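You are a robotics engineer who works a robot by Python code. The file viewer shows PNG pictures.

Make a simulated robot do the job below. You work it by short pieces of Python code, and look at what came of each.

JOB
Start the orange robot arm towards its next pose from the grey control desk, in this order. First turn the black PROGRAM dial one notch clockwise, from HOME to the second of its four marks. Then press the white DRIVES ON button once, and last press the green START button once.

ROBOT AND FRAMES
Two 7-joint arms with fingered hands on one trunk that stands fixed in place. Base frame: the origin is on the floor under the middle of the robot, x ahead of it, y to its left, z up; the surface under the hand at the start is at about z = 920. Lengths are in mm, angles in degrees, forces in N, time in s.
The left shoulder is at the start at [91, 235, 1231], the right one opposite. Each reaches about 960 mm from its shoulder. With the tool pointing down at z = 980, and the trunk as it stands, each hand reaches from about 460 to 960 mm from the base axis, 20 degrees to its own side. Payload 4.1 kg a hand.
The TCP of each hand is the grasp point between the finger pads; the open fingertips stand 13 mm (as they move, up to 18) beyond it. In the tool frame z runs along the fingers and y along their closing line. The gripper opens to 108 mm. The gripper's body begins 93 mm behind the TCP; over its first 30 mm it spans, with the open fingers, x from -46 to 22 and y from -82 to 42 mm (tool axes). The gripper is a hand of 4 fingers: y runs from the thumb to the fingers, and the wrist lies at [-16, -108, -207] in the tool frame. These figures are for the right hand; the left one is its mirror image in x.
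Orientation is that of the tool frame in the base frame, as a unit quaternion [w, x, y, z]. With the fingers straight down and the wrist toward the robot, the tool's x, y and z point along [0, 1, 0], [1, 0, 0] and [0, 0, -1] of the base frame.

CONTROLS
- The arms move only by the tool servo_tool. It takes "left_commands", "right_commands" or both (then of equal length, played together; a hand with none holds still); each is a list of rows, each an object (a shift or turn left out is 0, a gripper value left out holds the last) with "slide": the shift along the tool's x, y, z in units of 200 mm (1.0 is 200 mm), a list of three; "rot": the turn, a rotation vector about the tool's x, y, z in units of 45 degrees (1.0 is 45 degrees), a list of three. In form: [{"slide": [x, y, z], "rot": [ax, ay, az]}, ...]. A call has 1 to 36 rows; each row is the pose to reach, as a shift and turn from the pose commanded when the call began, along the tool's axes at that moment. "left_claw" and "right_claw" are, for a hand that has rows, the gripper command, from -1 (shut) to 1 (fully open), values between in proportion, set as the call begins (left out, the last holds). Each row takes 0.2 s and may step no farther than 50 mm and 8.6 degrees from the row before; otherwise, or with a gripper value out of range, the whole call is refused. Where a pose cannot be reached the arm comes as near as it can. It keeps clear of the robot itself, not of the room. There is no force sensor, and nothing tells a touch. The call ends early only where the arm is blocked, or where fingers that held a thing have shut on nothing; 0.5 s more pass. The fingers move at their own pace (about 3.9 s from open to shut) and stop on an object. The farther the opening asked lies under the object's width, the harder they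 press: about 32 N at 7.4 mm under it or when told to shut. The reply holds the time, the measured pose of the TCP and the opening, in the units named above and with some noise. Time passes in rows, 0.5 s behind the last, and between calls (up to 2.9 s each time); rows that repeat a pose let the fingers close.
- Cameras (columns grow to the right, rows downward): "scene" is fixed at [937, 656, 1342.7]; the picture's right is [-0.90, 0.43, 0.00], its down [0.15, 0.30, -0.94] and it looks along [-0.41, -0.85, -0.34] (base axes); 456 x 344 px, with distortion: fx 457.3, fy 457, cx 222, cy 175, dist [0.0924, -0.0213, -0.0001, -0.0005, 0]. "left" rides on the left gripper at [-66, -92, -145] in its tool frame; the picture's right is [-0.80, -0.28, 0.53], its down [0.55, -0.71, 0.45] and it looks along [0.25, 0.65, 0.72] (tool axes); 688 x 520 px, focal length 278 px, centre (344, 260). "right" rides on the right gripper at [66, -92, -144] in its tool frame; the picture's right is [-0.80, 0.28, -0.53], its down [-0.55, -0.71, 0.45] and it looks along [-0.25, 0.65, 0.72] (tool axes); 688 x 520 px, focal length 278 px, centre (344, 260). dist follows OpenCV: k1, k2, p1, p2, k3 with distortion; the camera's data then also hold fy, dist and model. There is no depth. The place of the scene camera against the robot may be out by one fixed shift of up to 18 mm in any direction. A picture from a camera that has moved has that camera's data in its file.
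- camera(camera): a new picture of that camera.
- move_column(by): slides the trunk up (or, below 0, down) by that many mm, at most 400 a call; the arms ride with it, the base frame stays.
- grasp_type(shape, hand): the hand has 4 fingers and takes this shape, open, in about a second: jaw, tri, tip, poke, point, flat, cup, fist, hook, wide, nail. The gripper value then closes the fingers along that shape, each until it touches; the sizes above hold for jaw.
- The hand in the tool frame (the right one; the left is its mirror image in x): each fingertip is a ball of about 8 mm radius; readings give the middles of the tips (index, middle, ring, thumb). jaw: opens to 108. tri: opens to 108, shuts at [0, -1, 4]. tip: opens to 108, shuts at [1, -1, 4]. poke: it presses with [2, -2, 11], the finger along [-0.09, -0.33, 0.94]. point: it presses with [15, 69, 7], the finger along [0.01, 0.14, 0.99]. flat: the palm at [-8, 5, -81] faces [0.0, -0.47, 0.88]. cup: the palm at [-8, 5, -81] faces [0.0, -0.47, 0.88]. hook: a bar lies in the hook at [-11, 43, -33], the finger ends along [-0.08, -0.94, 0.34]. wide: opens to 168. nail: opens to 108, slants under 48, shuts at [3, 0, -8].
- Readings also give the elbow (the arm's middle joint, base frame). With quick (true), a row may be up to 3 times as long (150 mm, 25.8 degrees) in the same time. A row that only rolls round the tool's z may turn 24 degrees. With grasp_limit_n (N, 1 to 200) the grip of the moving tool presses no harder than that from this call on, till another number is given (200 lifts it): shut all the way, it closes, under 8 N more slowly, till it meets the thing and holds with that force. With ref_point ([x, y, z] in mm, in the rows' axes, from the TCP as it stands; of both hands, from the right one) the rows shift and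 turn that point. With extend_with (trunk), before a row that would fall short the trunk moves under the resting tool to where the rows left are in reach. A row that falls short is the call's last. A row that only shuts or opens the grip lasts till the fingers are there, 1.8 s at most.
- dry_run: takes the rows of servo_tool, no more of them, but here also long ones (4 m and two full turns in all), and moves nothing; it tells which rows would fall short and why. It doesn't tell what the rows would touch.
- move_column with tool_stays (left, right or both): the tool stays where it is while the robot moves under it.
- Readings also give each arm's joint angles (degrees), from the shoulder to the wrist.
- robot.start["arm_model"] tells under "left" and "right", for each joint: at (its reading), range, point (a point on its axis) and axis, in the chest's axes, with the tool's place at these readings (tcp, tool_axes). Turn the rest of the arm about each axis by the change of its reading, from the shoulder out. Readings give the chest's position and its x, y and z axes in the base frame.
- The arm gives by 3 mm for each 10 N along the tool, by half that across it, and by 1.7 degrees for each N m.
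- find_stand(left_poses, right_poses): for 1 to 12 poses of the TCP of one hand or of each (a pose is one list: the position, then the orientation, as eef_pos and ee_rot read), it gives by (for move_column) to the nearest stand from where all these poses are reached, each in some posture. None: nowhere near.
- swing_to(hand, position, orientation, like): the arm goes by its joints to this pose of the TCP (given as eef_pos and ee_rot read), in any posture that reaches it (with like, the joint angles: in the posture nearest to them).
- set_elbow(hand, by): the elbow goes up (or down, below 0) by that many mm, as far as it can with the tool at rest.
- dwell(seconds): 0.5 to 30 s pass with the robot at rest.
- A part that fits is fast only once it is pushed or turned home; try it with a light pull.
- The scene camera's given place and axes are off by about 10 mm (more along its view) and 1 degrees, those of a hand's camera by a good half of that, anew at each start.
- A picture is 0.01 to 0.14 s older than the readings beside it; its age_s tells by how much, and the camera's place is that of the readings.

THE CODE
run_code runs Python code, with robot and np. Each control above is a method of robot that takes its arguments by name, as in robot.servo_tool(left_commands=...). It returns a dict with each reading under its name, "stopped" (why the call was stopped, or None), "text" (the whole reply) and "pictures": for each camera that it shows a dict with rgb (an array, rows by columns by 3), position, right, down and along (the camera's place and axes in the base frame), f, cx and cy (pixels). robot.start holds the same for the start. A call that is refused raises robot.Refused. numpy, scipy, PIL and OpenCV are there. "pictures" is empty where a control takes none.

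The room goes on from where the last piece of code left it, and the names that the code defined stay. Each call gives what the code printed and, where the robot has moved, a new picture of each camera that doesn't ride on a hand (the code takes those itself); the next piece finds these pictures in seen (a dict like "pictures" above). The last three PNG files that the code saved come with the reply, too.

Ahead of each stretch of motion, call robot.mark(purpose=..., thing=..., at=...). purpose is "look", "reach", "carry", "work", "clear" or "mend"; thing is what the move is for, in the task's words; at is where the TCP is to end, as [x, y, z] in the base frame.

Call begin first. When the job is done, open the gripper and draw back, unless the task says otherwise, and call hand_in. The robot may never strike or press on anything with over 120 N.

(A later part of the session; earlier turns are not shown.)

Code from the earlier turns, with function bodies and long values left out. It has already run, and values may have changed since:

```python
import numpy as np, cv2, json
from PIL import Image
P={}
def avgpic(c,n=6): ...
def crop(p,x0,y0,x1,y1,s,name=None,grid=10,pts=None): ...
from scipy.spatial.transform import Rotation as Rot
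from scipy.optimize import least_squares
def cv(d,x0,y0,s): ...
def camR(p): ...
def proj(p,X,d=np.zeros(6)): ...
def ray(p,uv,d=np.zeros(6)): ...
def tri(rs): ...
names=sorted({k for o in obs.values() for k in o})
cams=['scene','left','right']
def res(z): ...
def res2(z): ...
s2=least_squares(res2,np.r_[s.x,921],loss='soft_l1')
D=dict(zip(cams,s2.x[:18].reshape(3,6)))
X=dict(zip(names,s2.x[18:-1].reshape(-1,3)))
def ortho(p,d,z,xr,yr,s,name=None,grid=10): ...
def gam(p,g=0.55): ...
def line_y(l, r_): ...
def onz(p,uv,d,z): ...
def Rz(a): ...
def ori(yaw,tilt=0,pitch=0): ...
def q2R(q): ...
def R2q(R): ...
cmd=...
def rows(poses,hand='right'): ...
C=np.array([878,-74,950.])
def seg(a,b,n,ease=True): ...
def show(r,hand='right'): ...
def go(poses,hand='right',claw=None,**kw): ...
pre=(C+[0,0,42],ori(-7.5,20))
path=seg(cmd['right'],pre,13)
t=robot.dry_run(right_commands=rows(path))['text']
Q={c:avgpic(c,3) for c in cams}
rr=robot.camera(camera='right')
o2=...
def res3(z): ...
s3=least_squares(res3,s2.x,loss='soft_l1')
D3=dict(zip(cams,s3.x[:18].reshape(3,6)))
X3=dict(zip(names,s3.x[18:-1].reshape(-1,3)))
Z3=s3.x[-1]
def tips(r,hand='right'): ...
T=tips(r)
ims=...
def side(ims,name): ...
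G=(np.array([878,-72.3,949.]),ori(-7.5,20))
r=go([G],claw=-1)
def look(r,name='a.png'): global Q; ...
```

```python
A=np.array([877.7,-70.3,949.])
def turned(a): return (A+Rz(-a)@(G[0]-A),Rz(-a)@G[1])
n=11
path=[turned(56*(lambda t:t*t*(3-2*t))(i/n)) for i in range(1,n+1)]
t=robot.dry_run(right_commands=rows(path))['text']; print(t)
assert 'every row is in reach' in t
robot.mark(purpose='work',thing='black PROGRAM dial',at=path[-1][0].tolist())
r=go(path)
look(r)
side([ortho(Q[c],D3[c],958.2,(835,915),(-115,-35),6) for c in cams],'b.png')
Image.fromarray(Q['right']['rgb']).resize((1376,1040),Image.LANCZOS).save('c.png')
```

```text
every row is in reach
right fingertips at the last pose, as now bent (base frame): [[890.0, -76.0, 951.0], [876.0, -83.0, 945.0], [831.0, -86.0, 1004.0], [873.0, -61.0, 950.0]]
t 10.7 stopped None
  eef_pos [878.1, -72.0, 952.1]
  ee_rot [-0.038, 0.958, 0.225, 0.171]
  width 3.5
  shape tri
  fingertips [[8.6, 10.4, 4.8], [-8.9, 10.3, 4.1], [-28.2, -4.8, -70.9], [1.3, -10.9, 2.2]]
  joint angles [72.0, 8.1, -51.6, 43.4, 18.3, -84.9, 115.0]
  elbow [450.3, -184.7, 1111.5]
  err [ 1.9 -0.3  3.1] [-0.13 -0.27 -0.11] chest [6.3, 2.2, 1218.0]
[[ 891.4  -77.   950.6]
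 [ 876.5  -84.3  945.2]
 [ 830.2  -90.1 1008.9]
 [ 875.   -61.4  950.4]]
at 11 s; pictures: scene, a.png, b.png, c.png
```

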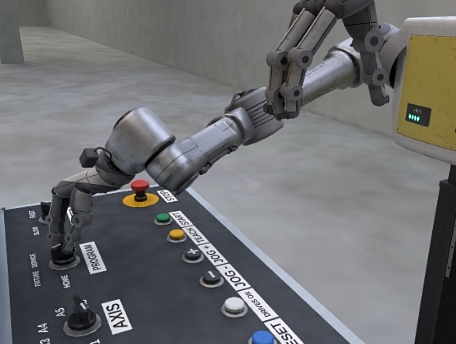

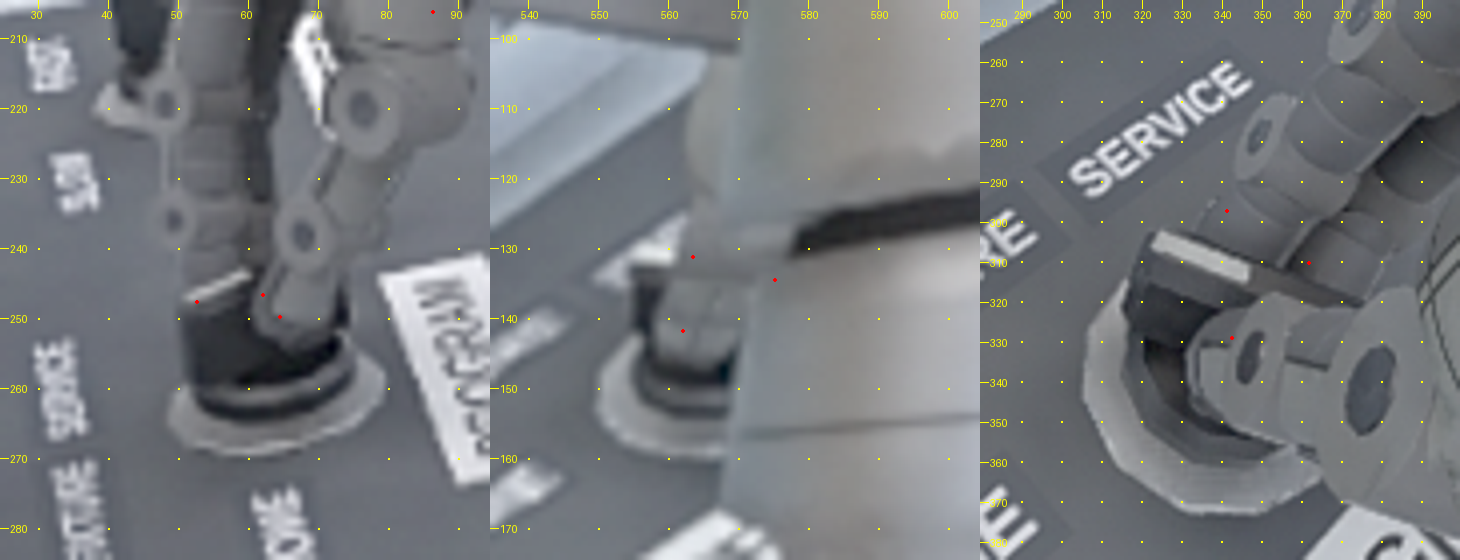

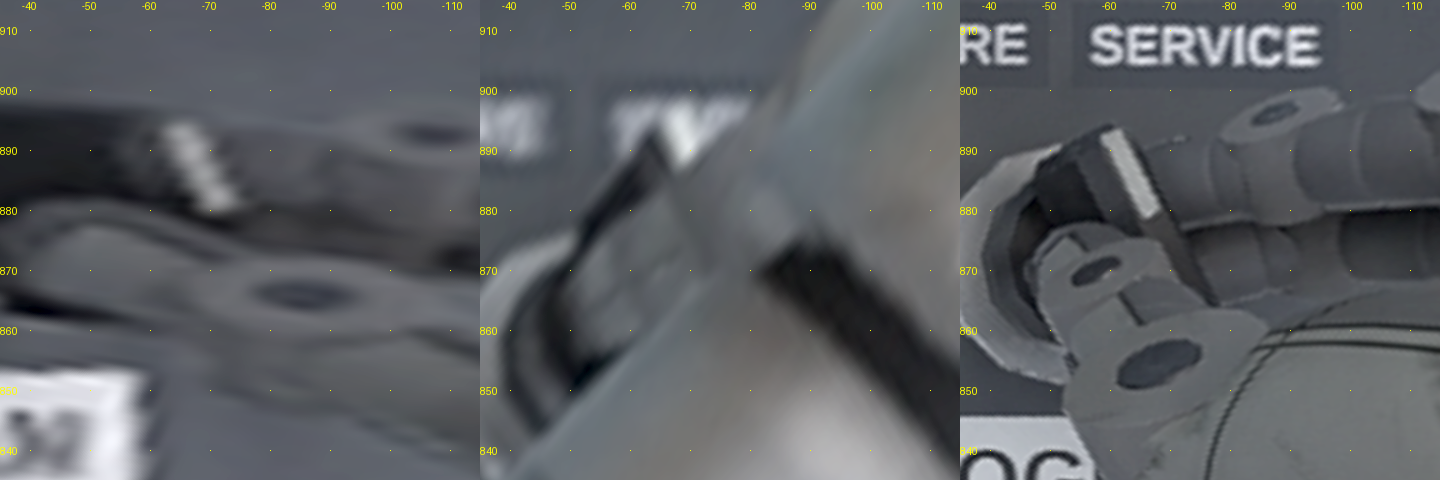

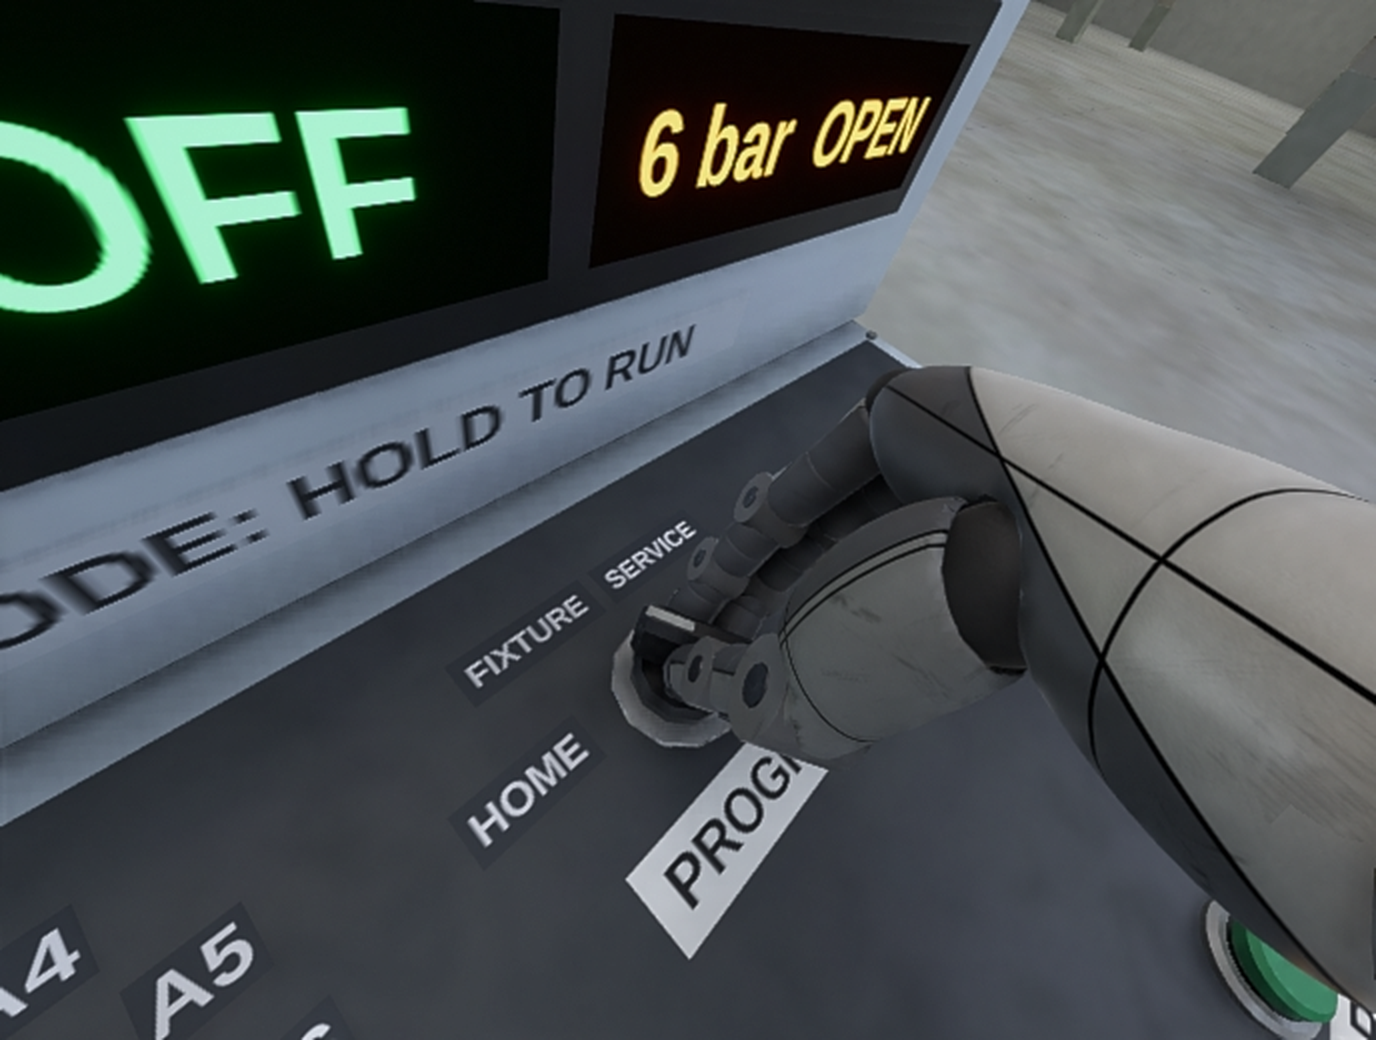

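```python
sm=lambda t:(lambda u:u*u*(3-2*u))(min(1,max(0,t)))
WH=np.array([677.5,166.8,934.6]); GR=np.array([676.8,-152.5,934.])
Rp=ori(0,0,10)
p0,R0=cmd['right']; p1=np.array([WH[0],WH[1],985.]); rv=Rot.from_matrix(R0.T@Rp).as_rotvec()
n=17; path=[]
for i in range(1,n+1):
    u=sm((i-2)/(n-2)); p=p0+(p1-p0)*u
    p[2]=p0[2]+62*sm(i/4)+(p1[2]-p0[2]-62)*sm((i-9)/(n-9))
    path.append((p,R0@Rot.from_rotvec(rv*u).as_matrix()))
print(np.degrees(np.linalg.norm(rv)))
t=robot.dry_run(right_commands=rows(path))['text']; print(t)
assert 'every row is in reach' in t
robot.mark(purpose='clear',thing='black PROGRAM dial',at=(p0+[0,0,50]).tolist())
r=go([cmd['right']],claw=-0.35)
assert r['right_width']>25
robot.mark(purpose='reach',thing='white DRIVES ON button',at=p1.tolist())
r=go(path)
assert r['stopped'] is None
r=robot.grasp_type(shape='poke',hand='right'); show(r)
def look2(r):
    global Q
    Q={c:avgpic(c,2) for c in cams}; T=tips(r); print(T.round(1))
    crop(gam(Q['scene'],.8),0,150,330,344,4,'a.png',pts=proj(Q['scene'],T,D3['scene']))
    side([Image.fromarray(Q['left']['rgb']),Image.fromarray(Q['right']['rgb'])],'b.png')
look2(r)
side([ortho(Q[c],D3[c],958.2,(835,915),(-115,-35),6) for c in cams],'c.png')
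```

```text
65.25138281174831
every row is in reach
right fingertips at the last pose, as now bent (base frame): [[688.0, 176.0, 983.0], [687.0, 158.0, 984.0], [661.0, 139.0, 1056.0], [667.0, 168.0, 983.0]]
t 12.8 stopped None
  eef_pos [877.8, -70.0, 950.7]
  ee_rot [-0.04, 0.958, 0.227, 0.17]
  width 36.9
  shape tri
  fingertips [[9.0, 25.5, 3.4], [-8.9, 25.6, 3.7], [-26.8, -6.3, -60.4], [-1.6, -26.5, 3.3]]
  joint angles [72.1, 8.0, -51.5, 43.1, 18.5, -84.7, 114.8]
  elbow [450.5, -182.6, 1115.6]
  err [1.6 1.7 1.7] [ 0.03 -0.12  0.16] chest [5.8, 2.5, 1218.0]
t 16.7 stopped None
  eef_pos [677.3, 167.8, 987.5]
  ee_rot [0.062, 0.704, 0.704, 0.064]
  width 37.5
  shape tri
  fingertips [[9.0, 25.5, 3.4], [-8.9, 25.6, 3.7], [-26.8, -6.3, -60.4], [-1.3, -25.3, 3.0]]
  joint angles [70.9, 6.3, -66.1, 85.9, 20.4, -93.3, 83.3]
  elbow [447.2, -172.0, 1095.6]
  err [-0.2  1.   2.5] [ 0.16 -0.23  0.01] chest [5.5, 2.9, 1216.3]
t 18.3 stopped None
  eef_pos [677.3, 167.4, 987.6]
  ee_rot [0.062, 0.704, 0.704, 0.064]
  width 0.3
  shape poke
  fingertips [[2.1, 3.8, 3.7], [-10.0, -2.8, -48.9], [-27.1, -7.1, -55.2], [7.2, -0.3, -43.0]]
  joint angles [70.9, 6.4, -66.1, 86.0, 20.4, -93.3, 83.4]
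  elbow [447.2, -172.0, 1095.6]
  err [-0.2  0.6  2.6] [ 0.16 -0.23  0.01] chest [5.4, 2.9, 1216.3]
[[ 681.7  169.5  984.6]
 [ 665.9  157.3 1035.2]
 [ 660.5  140.1 1040.6]
 [ 669.4  174.5 1029.9]]
at 18 s; pictures: scene, a.png, b.png, c.png
```

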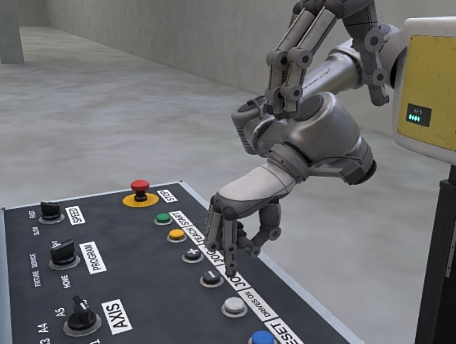

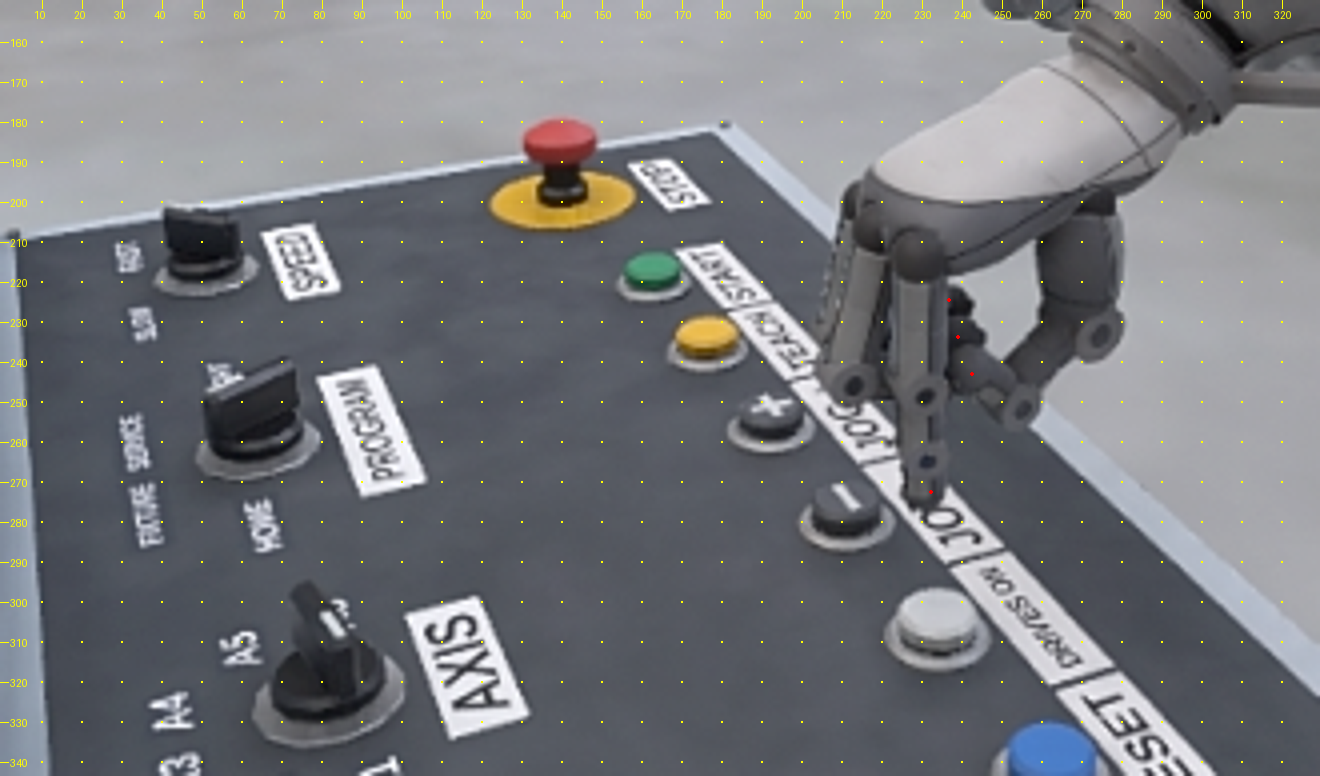

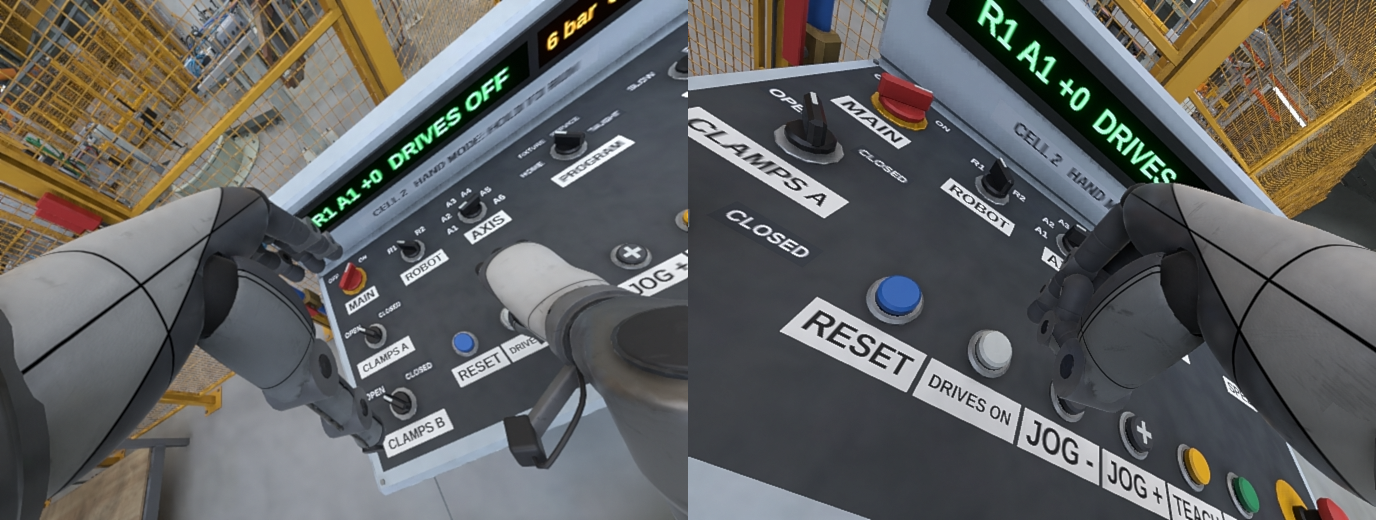

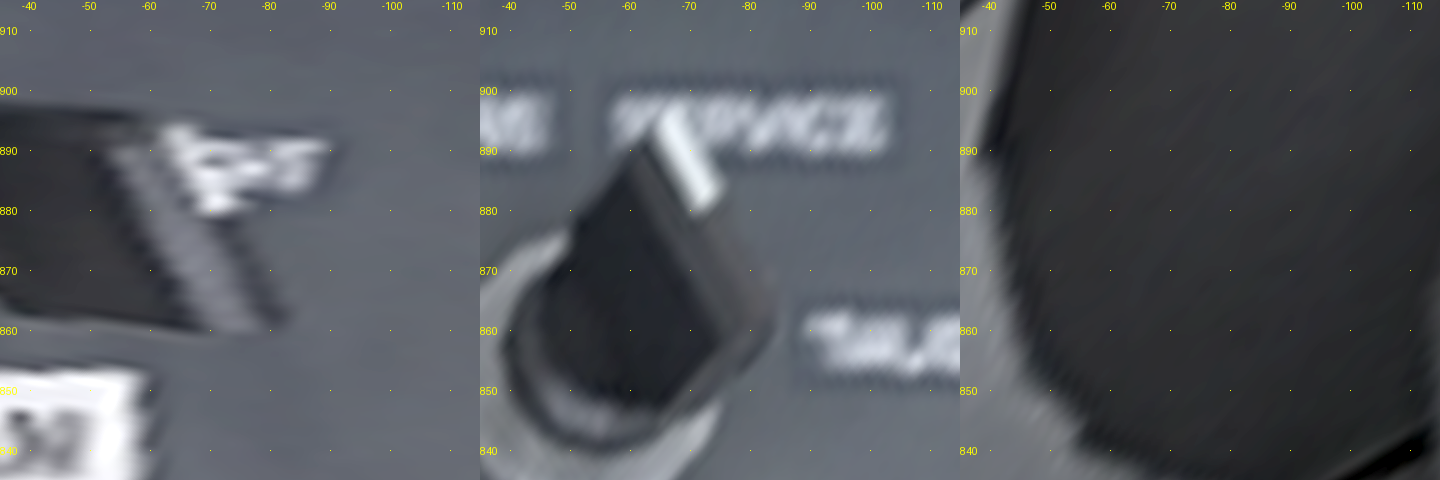

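```python
w=onz(Q['right'],(994-688,349),D3['right'],934.6); g=onz(Q['right'],(1247-688,495),D3['right'],934.3); print(w,g)
assert np.linalg.norm(w-WH)<6
def disp(p):
    a=p['rgb'][30:240,300:540].astype(int); return (a[...,1]>170)&(a[...,1]-a[...,0]>35)
before=disp(Q['left']); Qb=Q
top=cmd['right']; dn=(np.array([673.5,165.3,935.]),Rp)
robot.mark(purpose='work',thing='white DRIVES ON button',at=dn[0].tolist())
path=[(np.array([*(top[0]+(dn[0]-top[0])*u)[:2],z]),Rp) for u,z in [(.25,977),(.7,962),(1,949),(1,942),(1,938),(1,935)]]
r=go(path)
Q={c:robot.camera(camera=c)['pictures'][c] for c in cams}
ch=(disp(Q['left'])^before).sum()/before.sum(); print('display change',ch,before.sum())
side([Image.fromarray(Q['left']['rgb']),Image.fromarray(Q['right']['rgb'])],'b.png')
side([crop(Qb['scene'],205,265,265,325,10),crop(Q['scene'],205,265,265,325,10)],'a.png')
print(tips(r).round(1))
if ch>0.8:
    p0=dn[0]; p1=np.array([GR[0]-4,GR[1]-1.5,972.]); n=14; path=[]
    for i in range(1,n+1):
        p=p0+(p1-p0)*sm((i-2)/(n-2)); p[2]=p0[2]+55*sm(i/3.5)+(p1[2]-p0[2]-55)*sm((i-9)/(n-9)); path.append((p,Rp))
    t=robot.dry_run(right_commands=rows(path))['text']; assert 'every row is in reach' in t
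    robot.mark(purpose='reach',thing='green START button',at=p1.tolist())
    r=go(path)
    Q={c:avgpic(c,2) for c in cams}; print(tips(r).round(1))
    side([Image.fromarray(Q['left']['rgb']),Image.fromarray(Q['right']['rgb'])],'c.png')
```

```text
[675.43693519 167.5884118  934.6       ] [ 673.9652166  -151.04386142  934.3       ]
t 20.0 stopped None
  eef_pos [674.2, 165.2, 941.0]
  ee_rot [0.063, 0.704, 0.704, 0.065]
  width 0.3
  shape poke
  fingertips [[1.8, 0.0, 2.4], [-10.5, -4.4, -49.6], [-27.1, -7.2, -59.6], [5.3, -2.9, -44.5]]
  joint angles [67.6, 6.0, -70.0, 84.4, 17.5, -89.8, 85.9]
  elbow [435.1, -175.9, 1076.2]
  err [ 0.7 -0.1  6. ] [ 0.16 -0.39  0.01] chest [4.5, 2.1, 1215.3]
display change 1.046066619418852 1411
[[674.6 167.  938.6]
 [660.9 154.6 989. ]
 [656.4 137.9 998.2]
 [663.3 170.4 984.3]]
t 23.8 stopped None
  eef_pos [673.6, -151.3, 976.3]
  ee_rot [0.062, 0.705, 0.704, 0.063]
  width 0.3
  shape poke
  fingertips [[1.8, 0.0, 2.4], [-10.5, -4.4, -49.6], [-27.1, -7.2, -59.6], [5.3, -2.9, -44.5]]
  joint angles [51.1, 47.2, -55.6, 118.8, 24.2, -84.3, 73.2]
  elbow [366.5, -460.3, 1079.3]
  err [0.8 2.7 4.3] [ 0.09 -0.14 -0.07] chest [6.2, -0.5, 1214.7]
[[ 674.  -149.5  973.9]
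 [ 660.5 -161.9 1024.3]
 [ 656.  -178.5 1033.7]
 [ 662.9 -146.1 1019.6]]
at 24 s; pictures: scene, b.png, a.png, c.png
```

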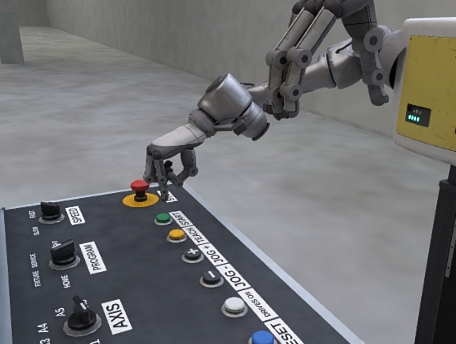

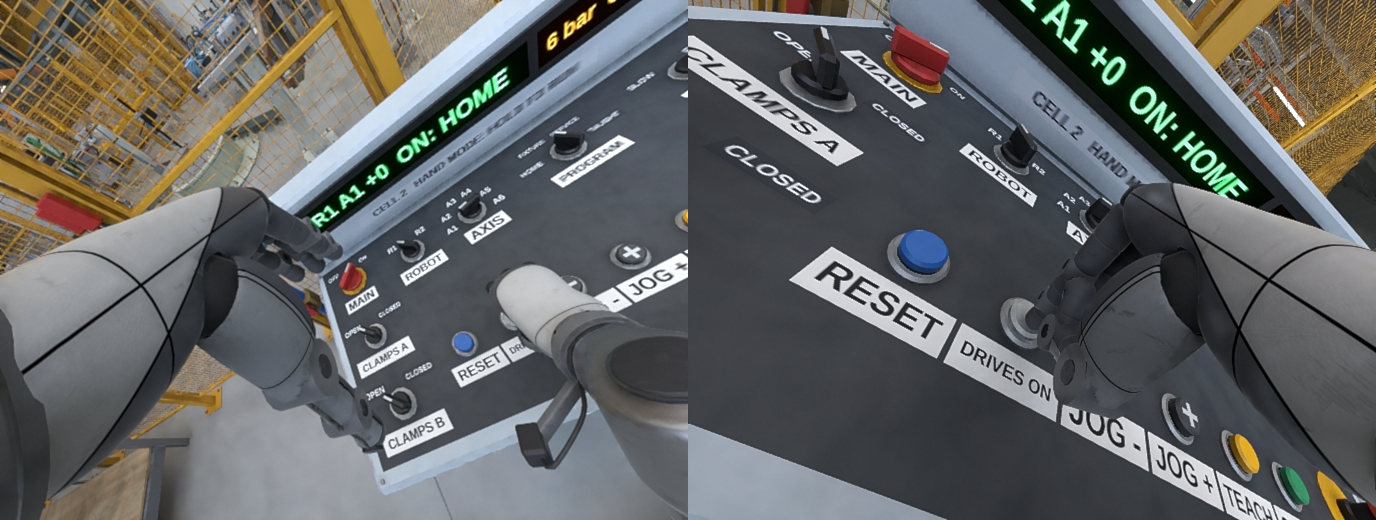

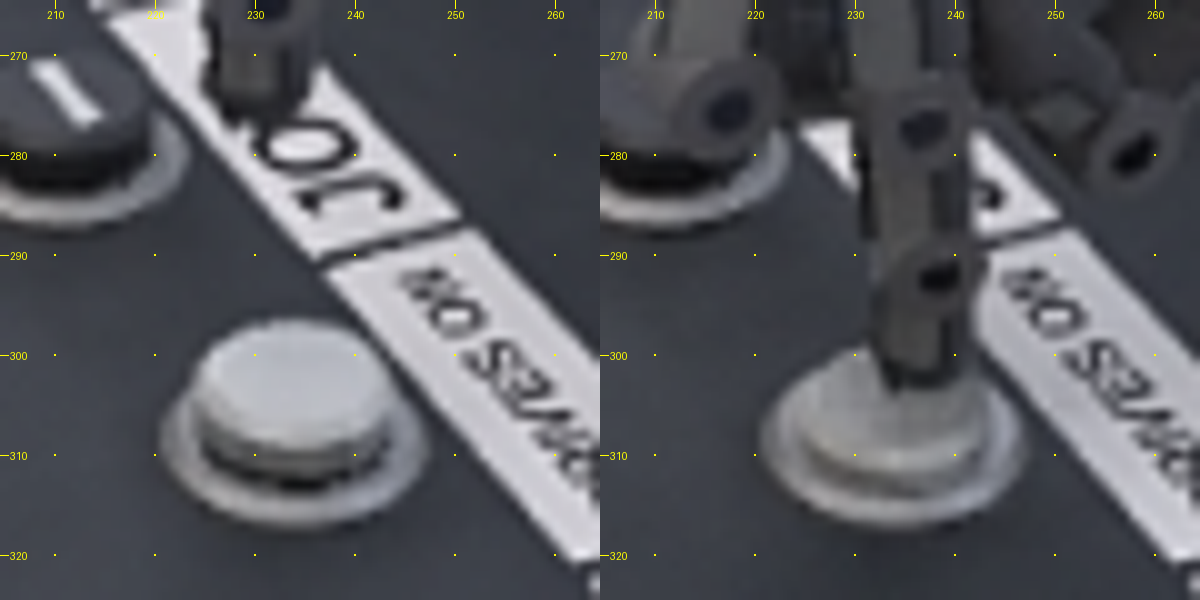

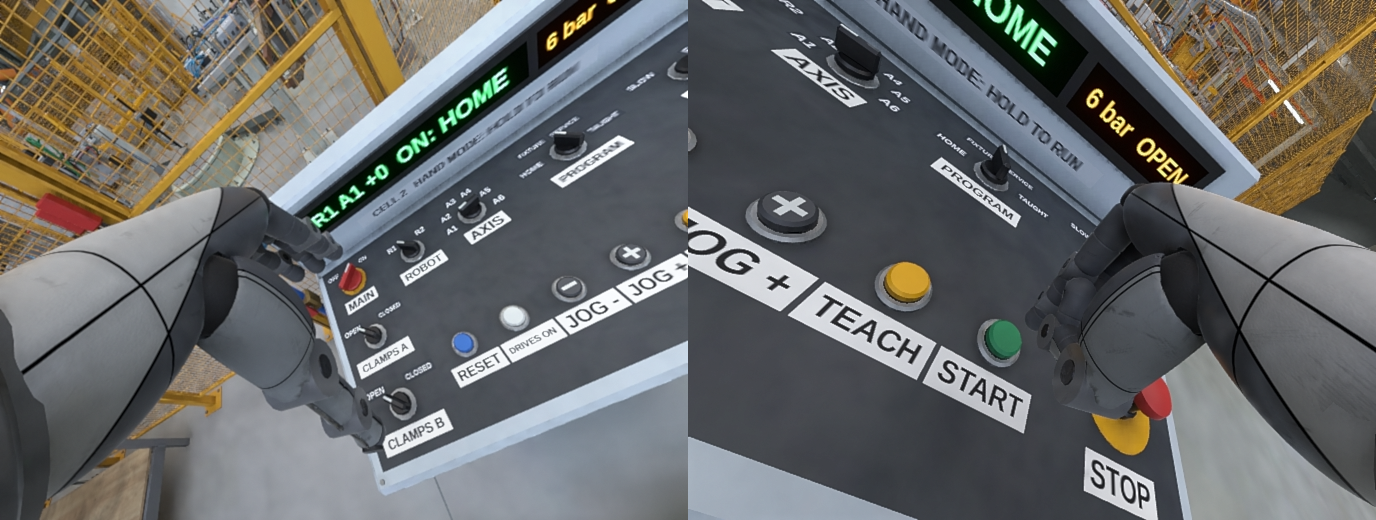

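```python
g=onz(Q['right'],(1004-688,338),D3['right'],934.5); print(g)
assert np.linalg.norm(g-GR)<6
before=disp(Q['left']); Qb=Q
top=cmd['right']; dn=(np.array([675,-155.5,933.3]),Rp)
robot.mark(purpose='work',thing='green START button',at=dn[0].tolist())
path=[(np.array([*(top[0]+(dn[0]-top[0])*u)[:2],z]),Rp) for u,z in [(.4,963),(1,949),(1,941),(1,936.5),(1,933.3)]]
r=go(path)
Q={c:robot.camera(camera=c)['pictures'][c] for c in cams}
ch=(disp(Q['left'])^before).sum()/before.sum(); print('display change',ch,before.sum())
side([Image.fromarray(Q['left']['rgb']),Image.fromarray(Q['right']['rgb'])],'b.png')
side([crop(Qb['scene'],140,190,190,240,12),crop(Q['scene'],140,190,190,240,12)],'a.png')
print(tips(r).round(1))
def leave():
    global r,Q
    p0=cmd['right'][0]; p1=np.array([635,-185,1100.]); n=8; path=[]
    for i in range(1,n+1):
        p=p0+(p1-p0)*sm((i-2)/(n-2)); p[2]=p0[2]+(p1[2]-p0[2])*sm(i/n); path.append((p,Rp))
    t=robot.dry_run(right_commands=rows(path))['text']; print(t); assert 'every row is in reach' in t
    robot.mark(purpose='clear',thing='green START button',at=p1.tolist())
    r=go(path)
    Q={c:avgpic(c,2) for c in cams}
    side([Image.fromarray(Q['left']['rgb']),Image.fromarray(Q['right']['rgb'])],'c.png')
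if ch>0.7: leave()
```

```text
[ 675.34420792 -151.55780558  934.5       ]
t 25.0 stopped None
  eef_pos [673.9, -153.5, 940.3]
  ee_rot [0.064, 0.704, 0.704, 0.066]
  width 0.3
  shape poke
  fingertips [[1.8, 0.0, 2.4], [-10.5, -4.4, -49.6], [-27.1, -7.2, -59.6], [5.3, -2.9, -44.5]]
  joint angles [47.9, 45.9, -57.1, 116.2, 19.9, -80.8, 73.4]
  elbow [358.9, -453.7, 1058.8]
  err [-1.1  2.   7. ] [ 0.16 -0.55  0.01] chest [3.6, 2.2, 1216.3]
display change 1.1355081555834379 1594
[[ 674.3 -151.7  937.9]
 [ 660.5 -164.1  988.2]
 [ 655.9 -180.8  997.5]
 [ 662.9 -148.3  983.5]]
every row is in reach
right fingertips at the last pose, as now bent (base frame): [[636.0, -182.0, 1099.0], [622.0, -194.0, 1150.0], [617.0, -211.0, 1159.0], [624.0, -178.0, 1146.0]]
t 28.2 stopped None
  eef_pos [635.5, -184.4, 1102.9]
  ee_rot [0.062, 0.705, 0.704, 0.064]
  width 0.3
  shape poke
  fingertips [[2.7, 0.6, 3.0], [-10.5, -4.4, -49.6], [-27.1, -7.2, -59.6], [5.3, -2.9, -44.5]]
  joint angles [58.4, 55.8, -45.0, 130.1, 40.9, -94.8, 72.5]
  elbow [366.7, -490.4, 1151.2]
  err [0.5 0.6 2.9] [ 0.17 -0.22 -0.07] chest [4.5, 1.0, 1216.0]
at 28 s; pictures: scene, b.png, a.png, c.png
```

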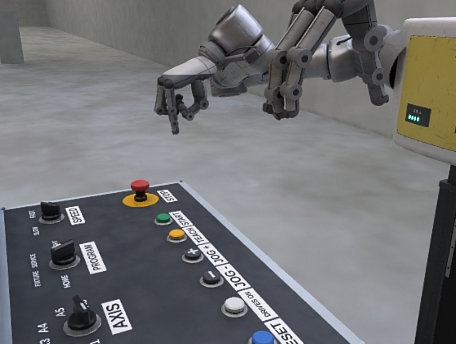

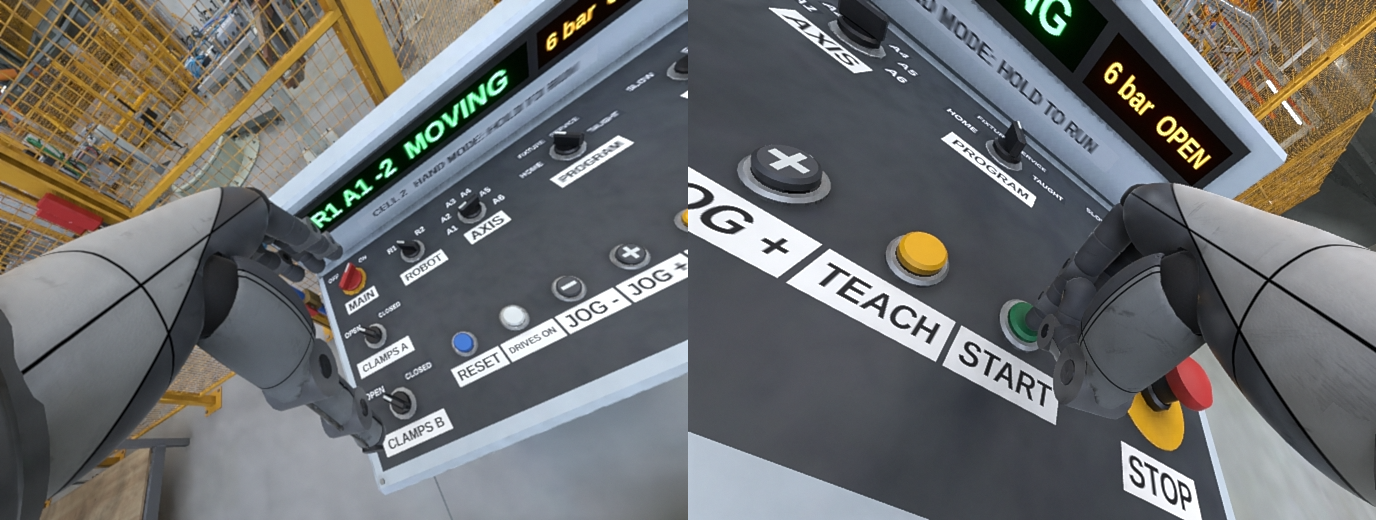

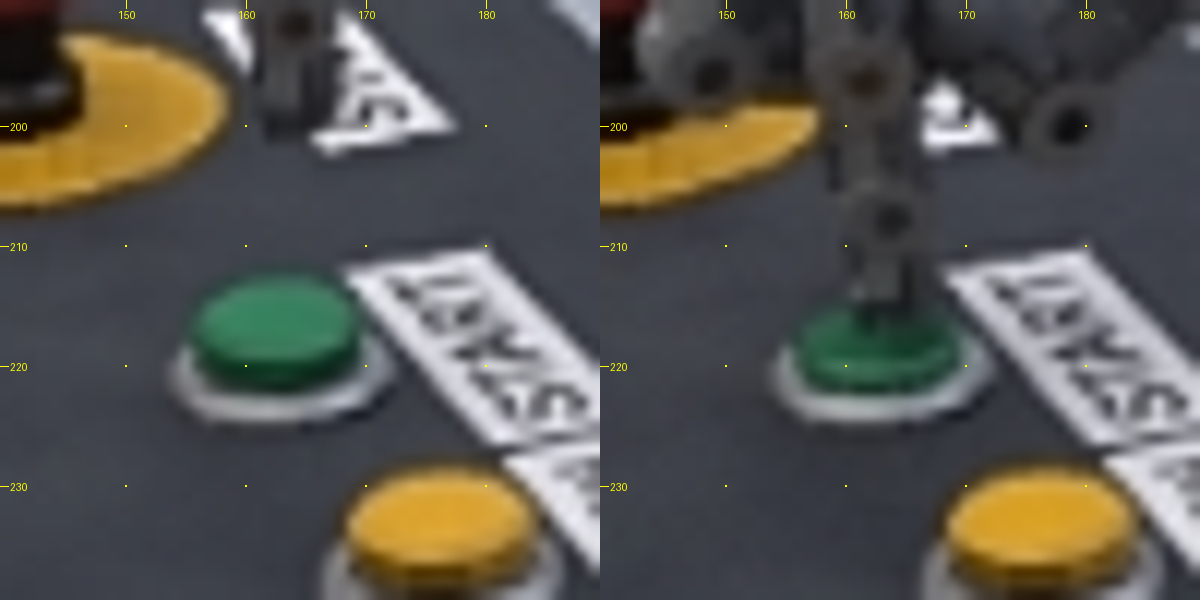

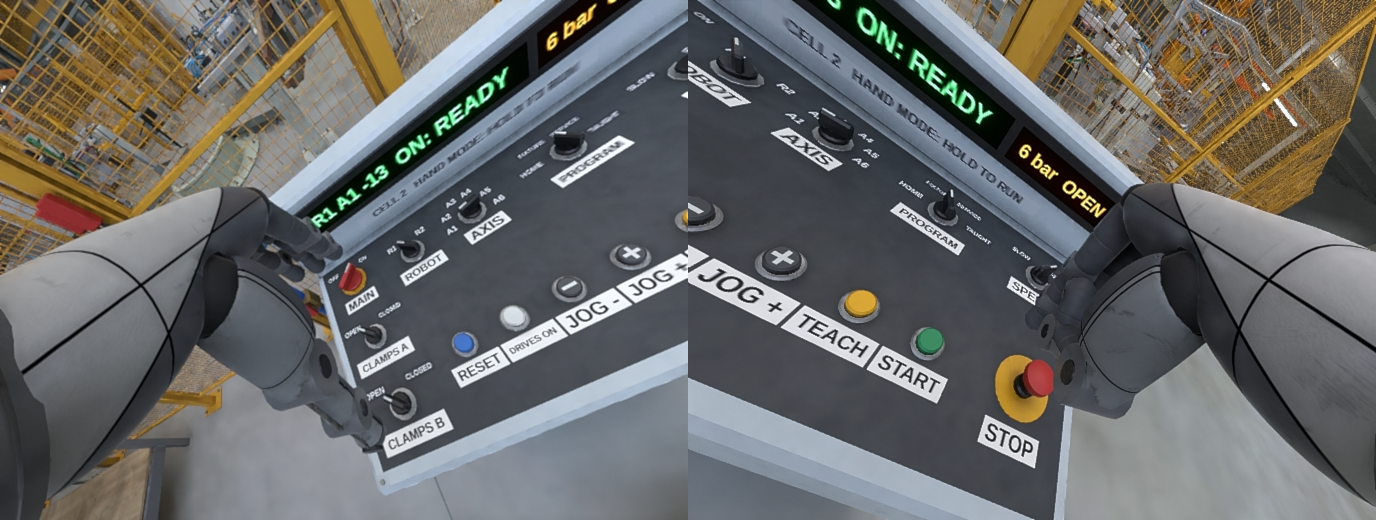

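```python
robot.mark(purpose='clear',thing='green START button',at=cmd['right'][0].tolist())
r=robot.grasp_type(shape='jaw',hand='right'); show(r)
Q={c:avgpic(c,2) for c in cams}
side([crop(P['left'],300,0,688,470,2,grid=0),crop(Q['left'],300,0,688,470,2,grid=0)],'a.png')
side([ortho(Q[c],D3[c],958.2,(835,915),(-115,-35),6) for c in cams],'b.png')
```

```text
t 29.1 stopped None
  eef_pos [635.9, -184.5, 1102.6]
  ee_rot [0.062, 0.705, 0.704, 0.064]
  width 99.3
  shape jaw
  fingertips [[7.9, 58.6, 3.5], [-10.6, 52.8, 3.3], [-28.1, 51.0, 2.3], [-7.3, -58.2, 3.1]]
  joint angles [58.4, 55.8, -45.0, 130.1, 41.0, -94.8, 72.5]
  elbow [366.7, -490.4, 1151.2]
  err [0.9 0.5 2.6] [ 0.17 -0.22 -0.07] chest [4.7, 1.0, 1216.0]
at 29 s; pictures: scene, a.png, b.png
```

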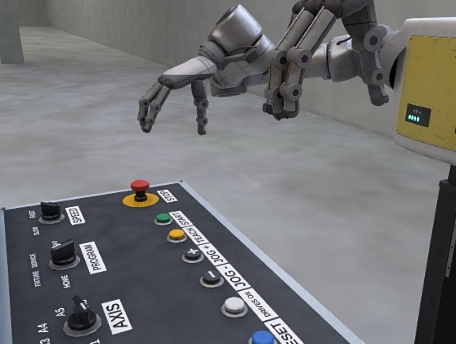

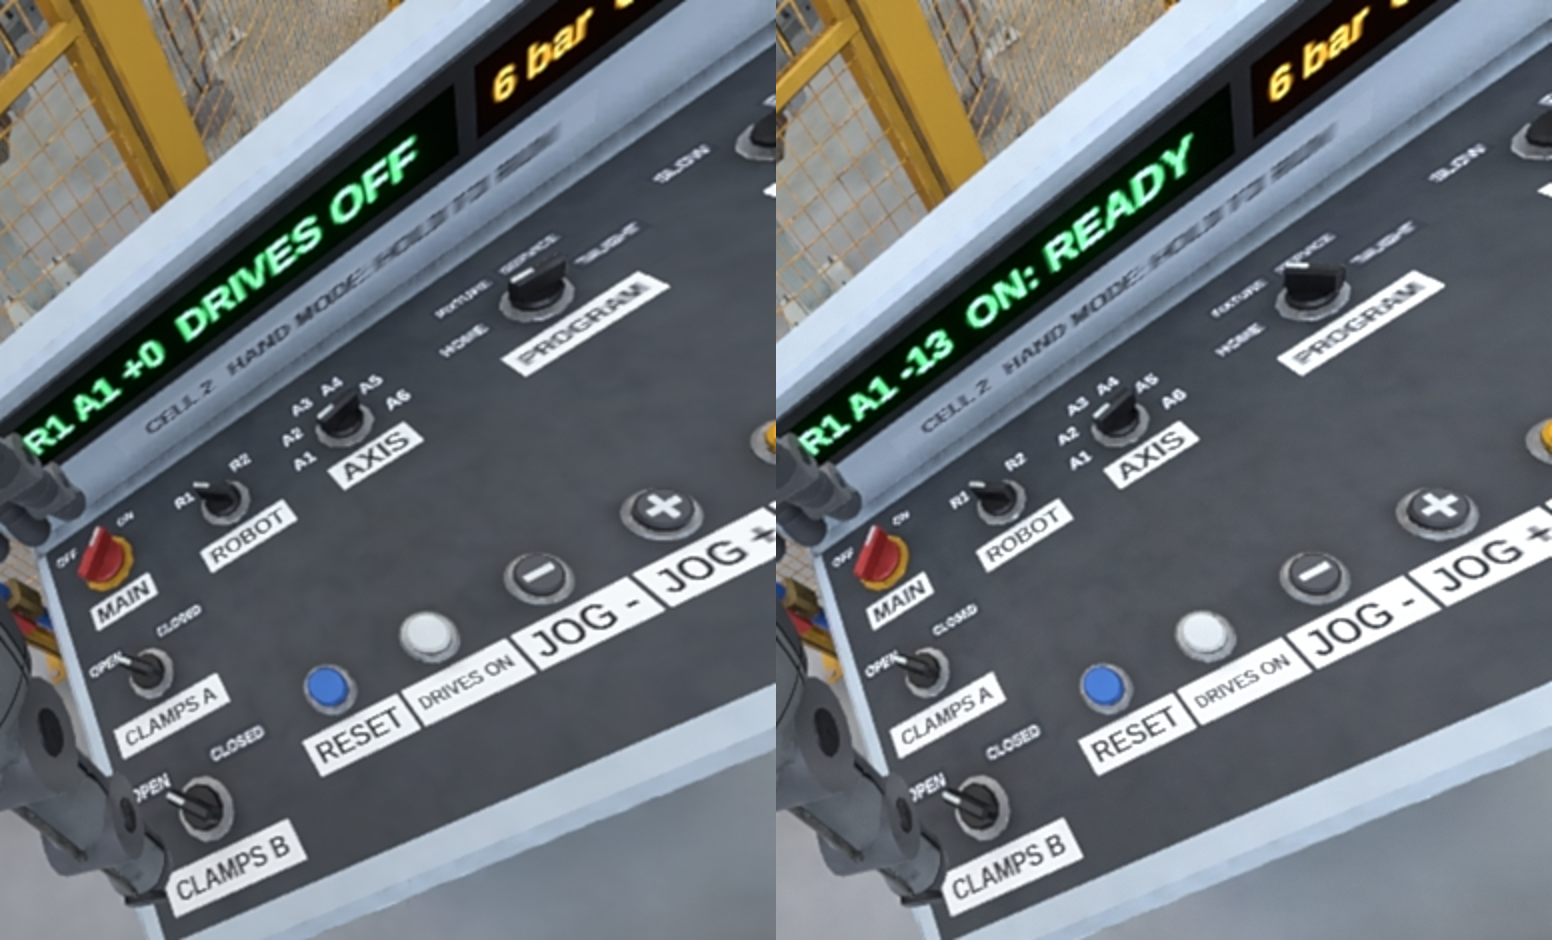

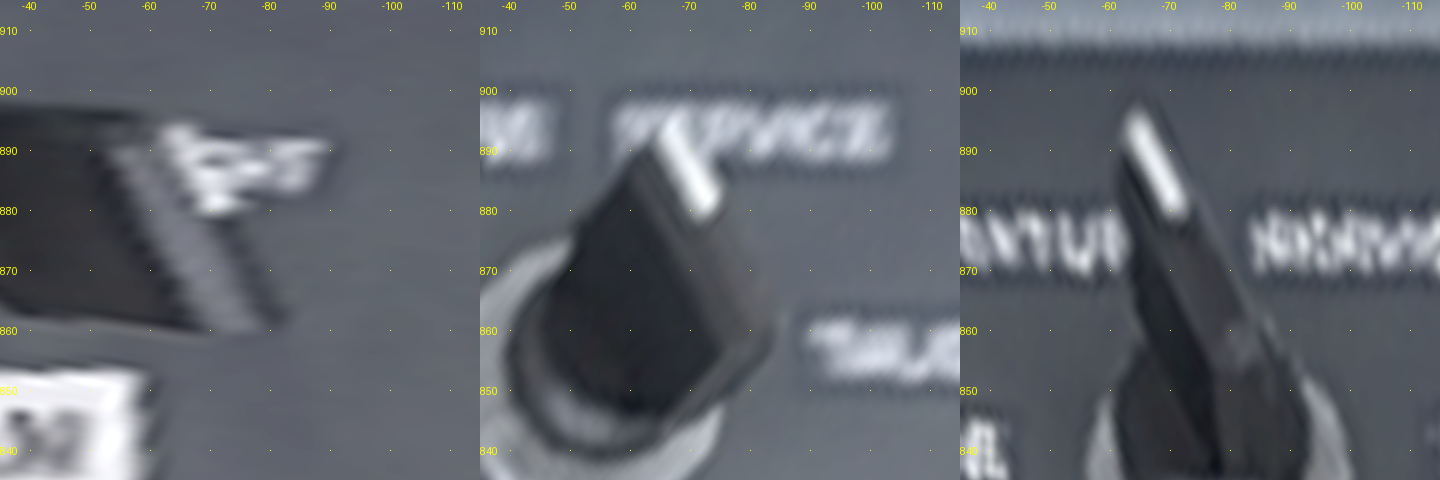

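Request:
hand_in()

```text
Handed in.
```

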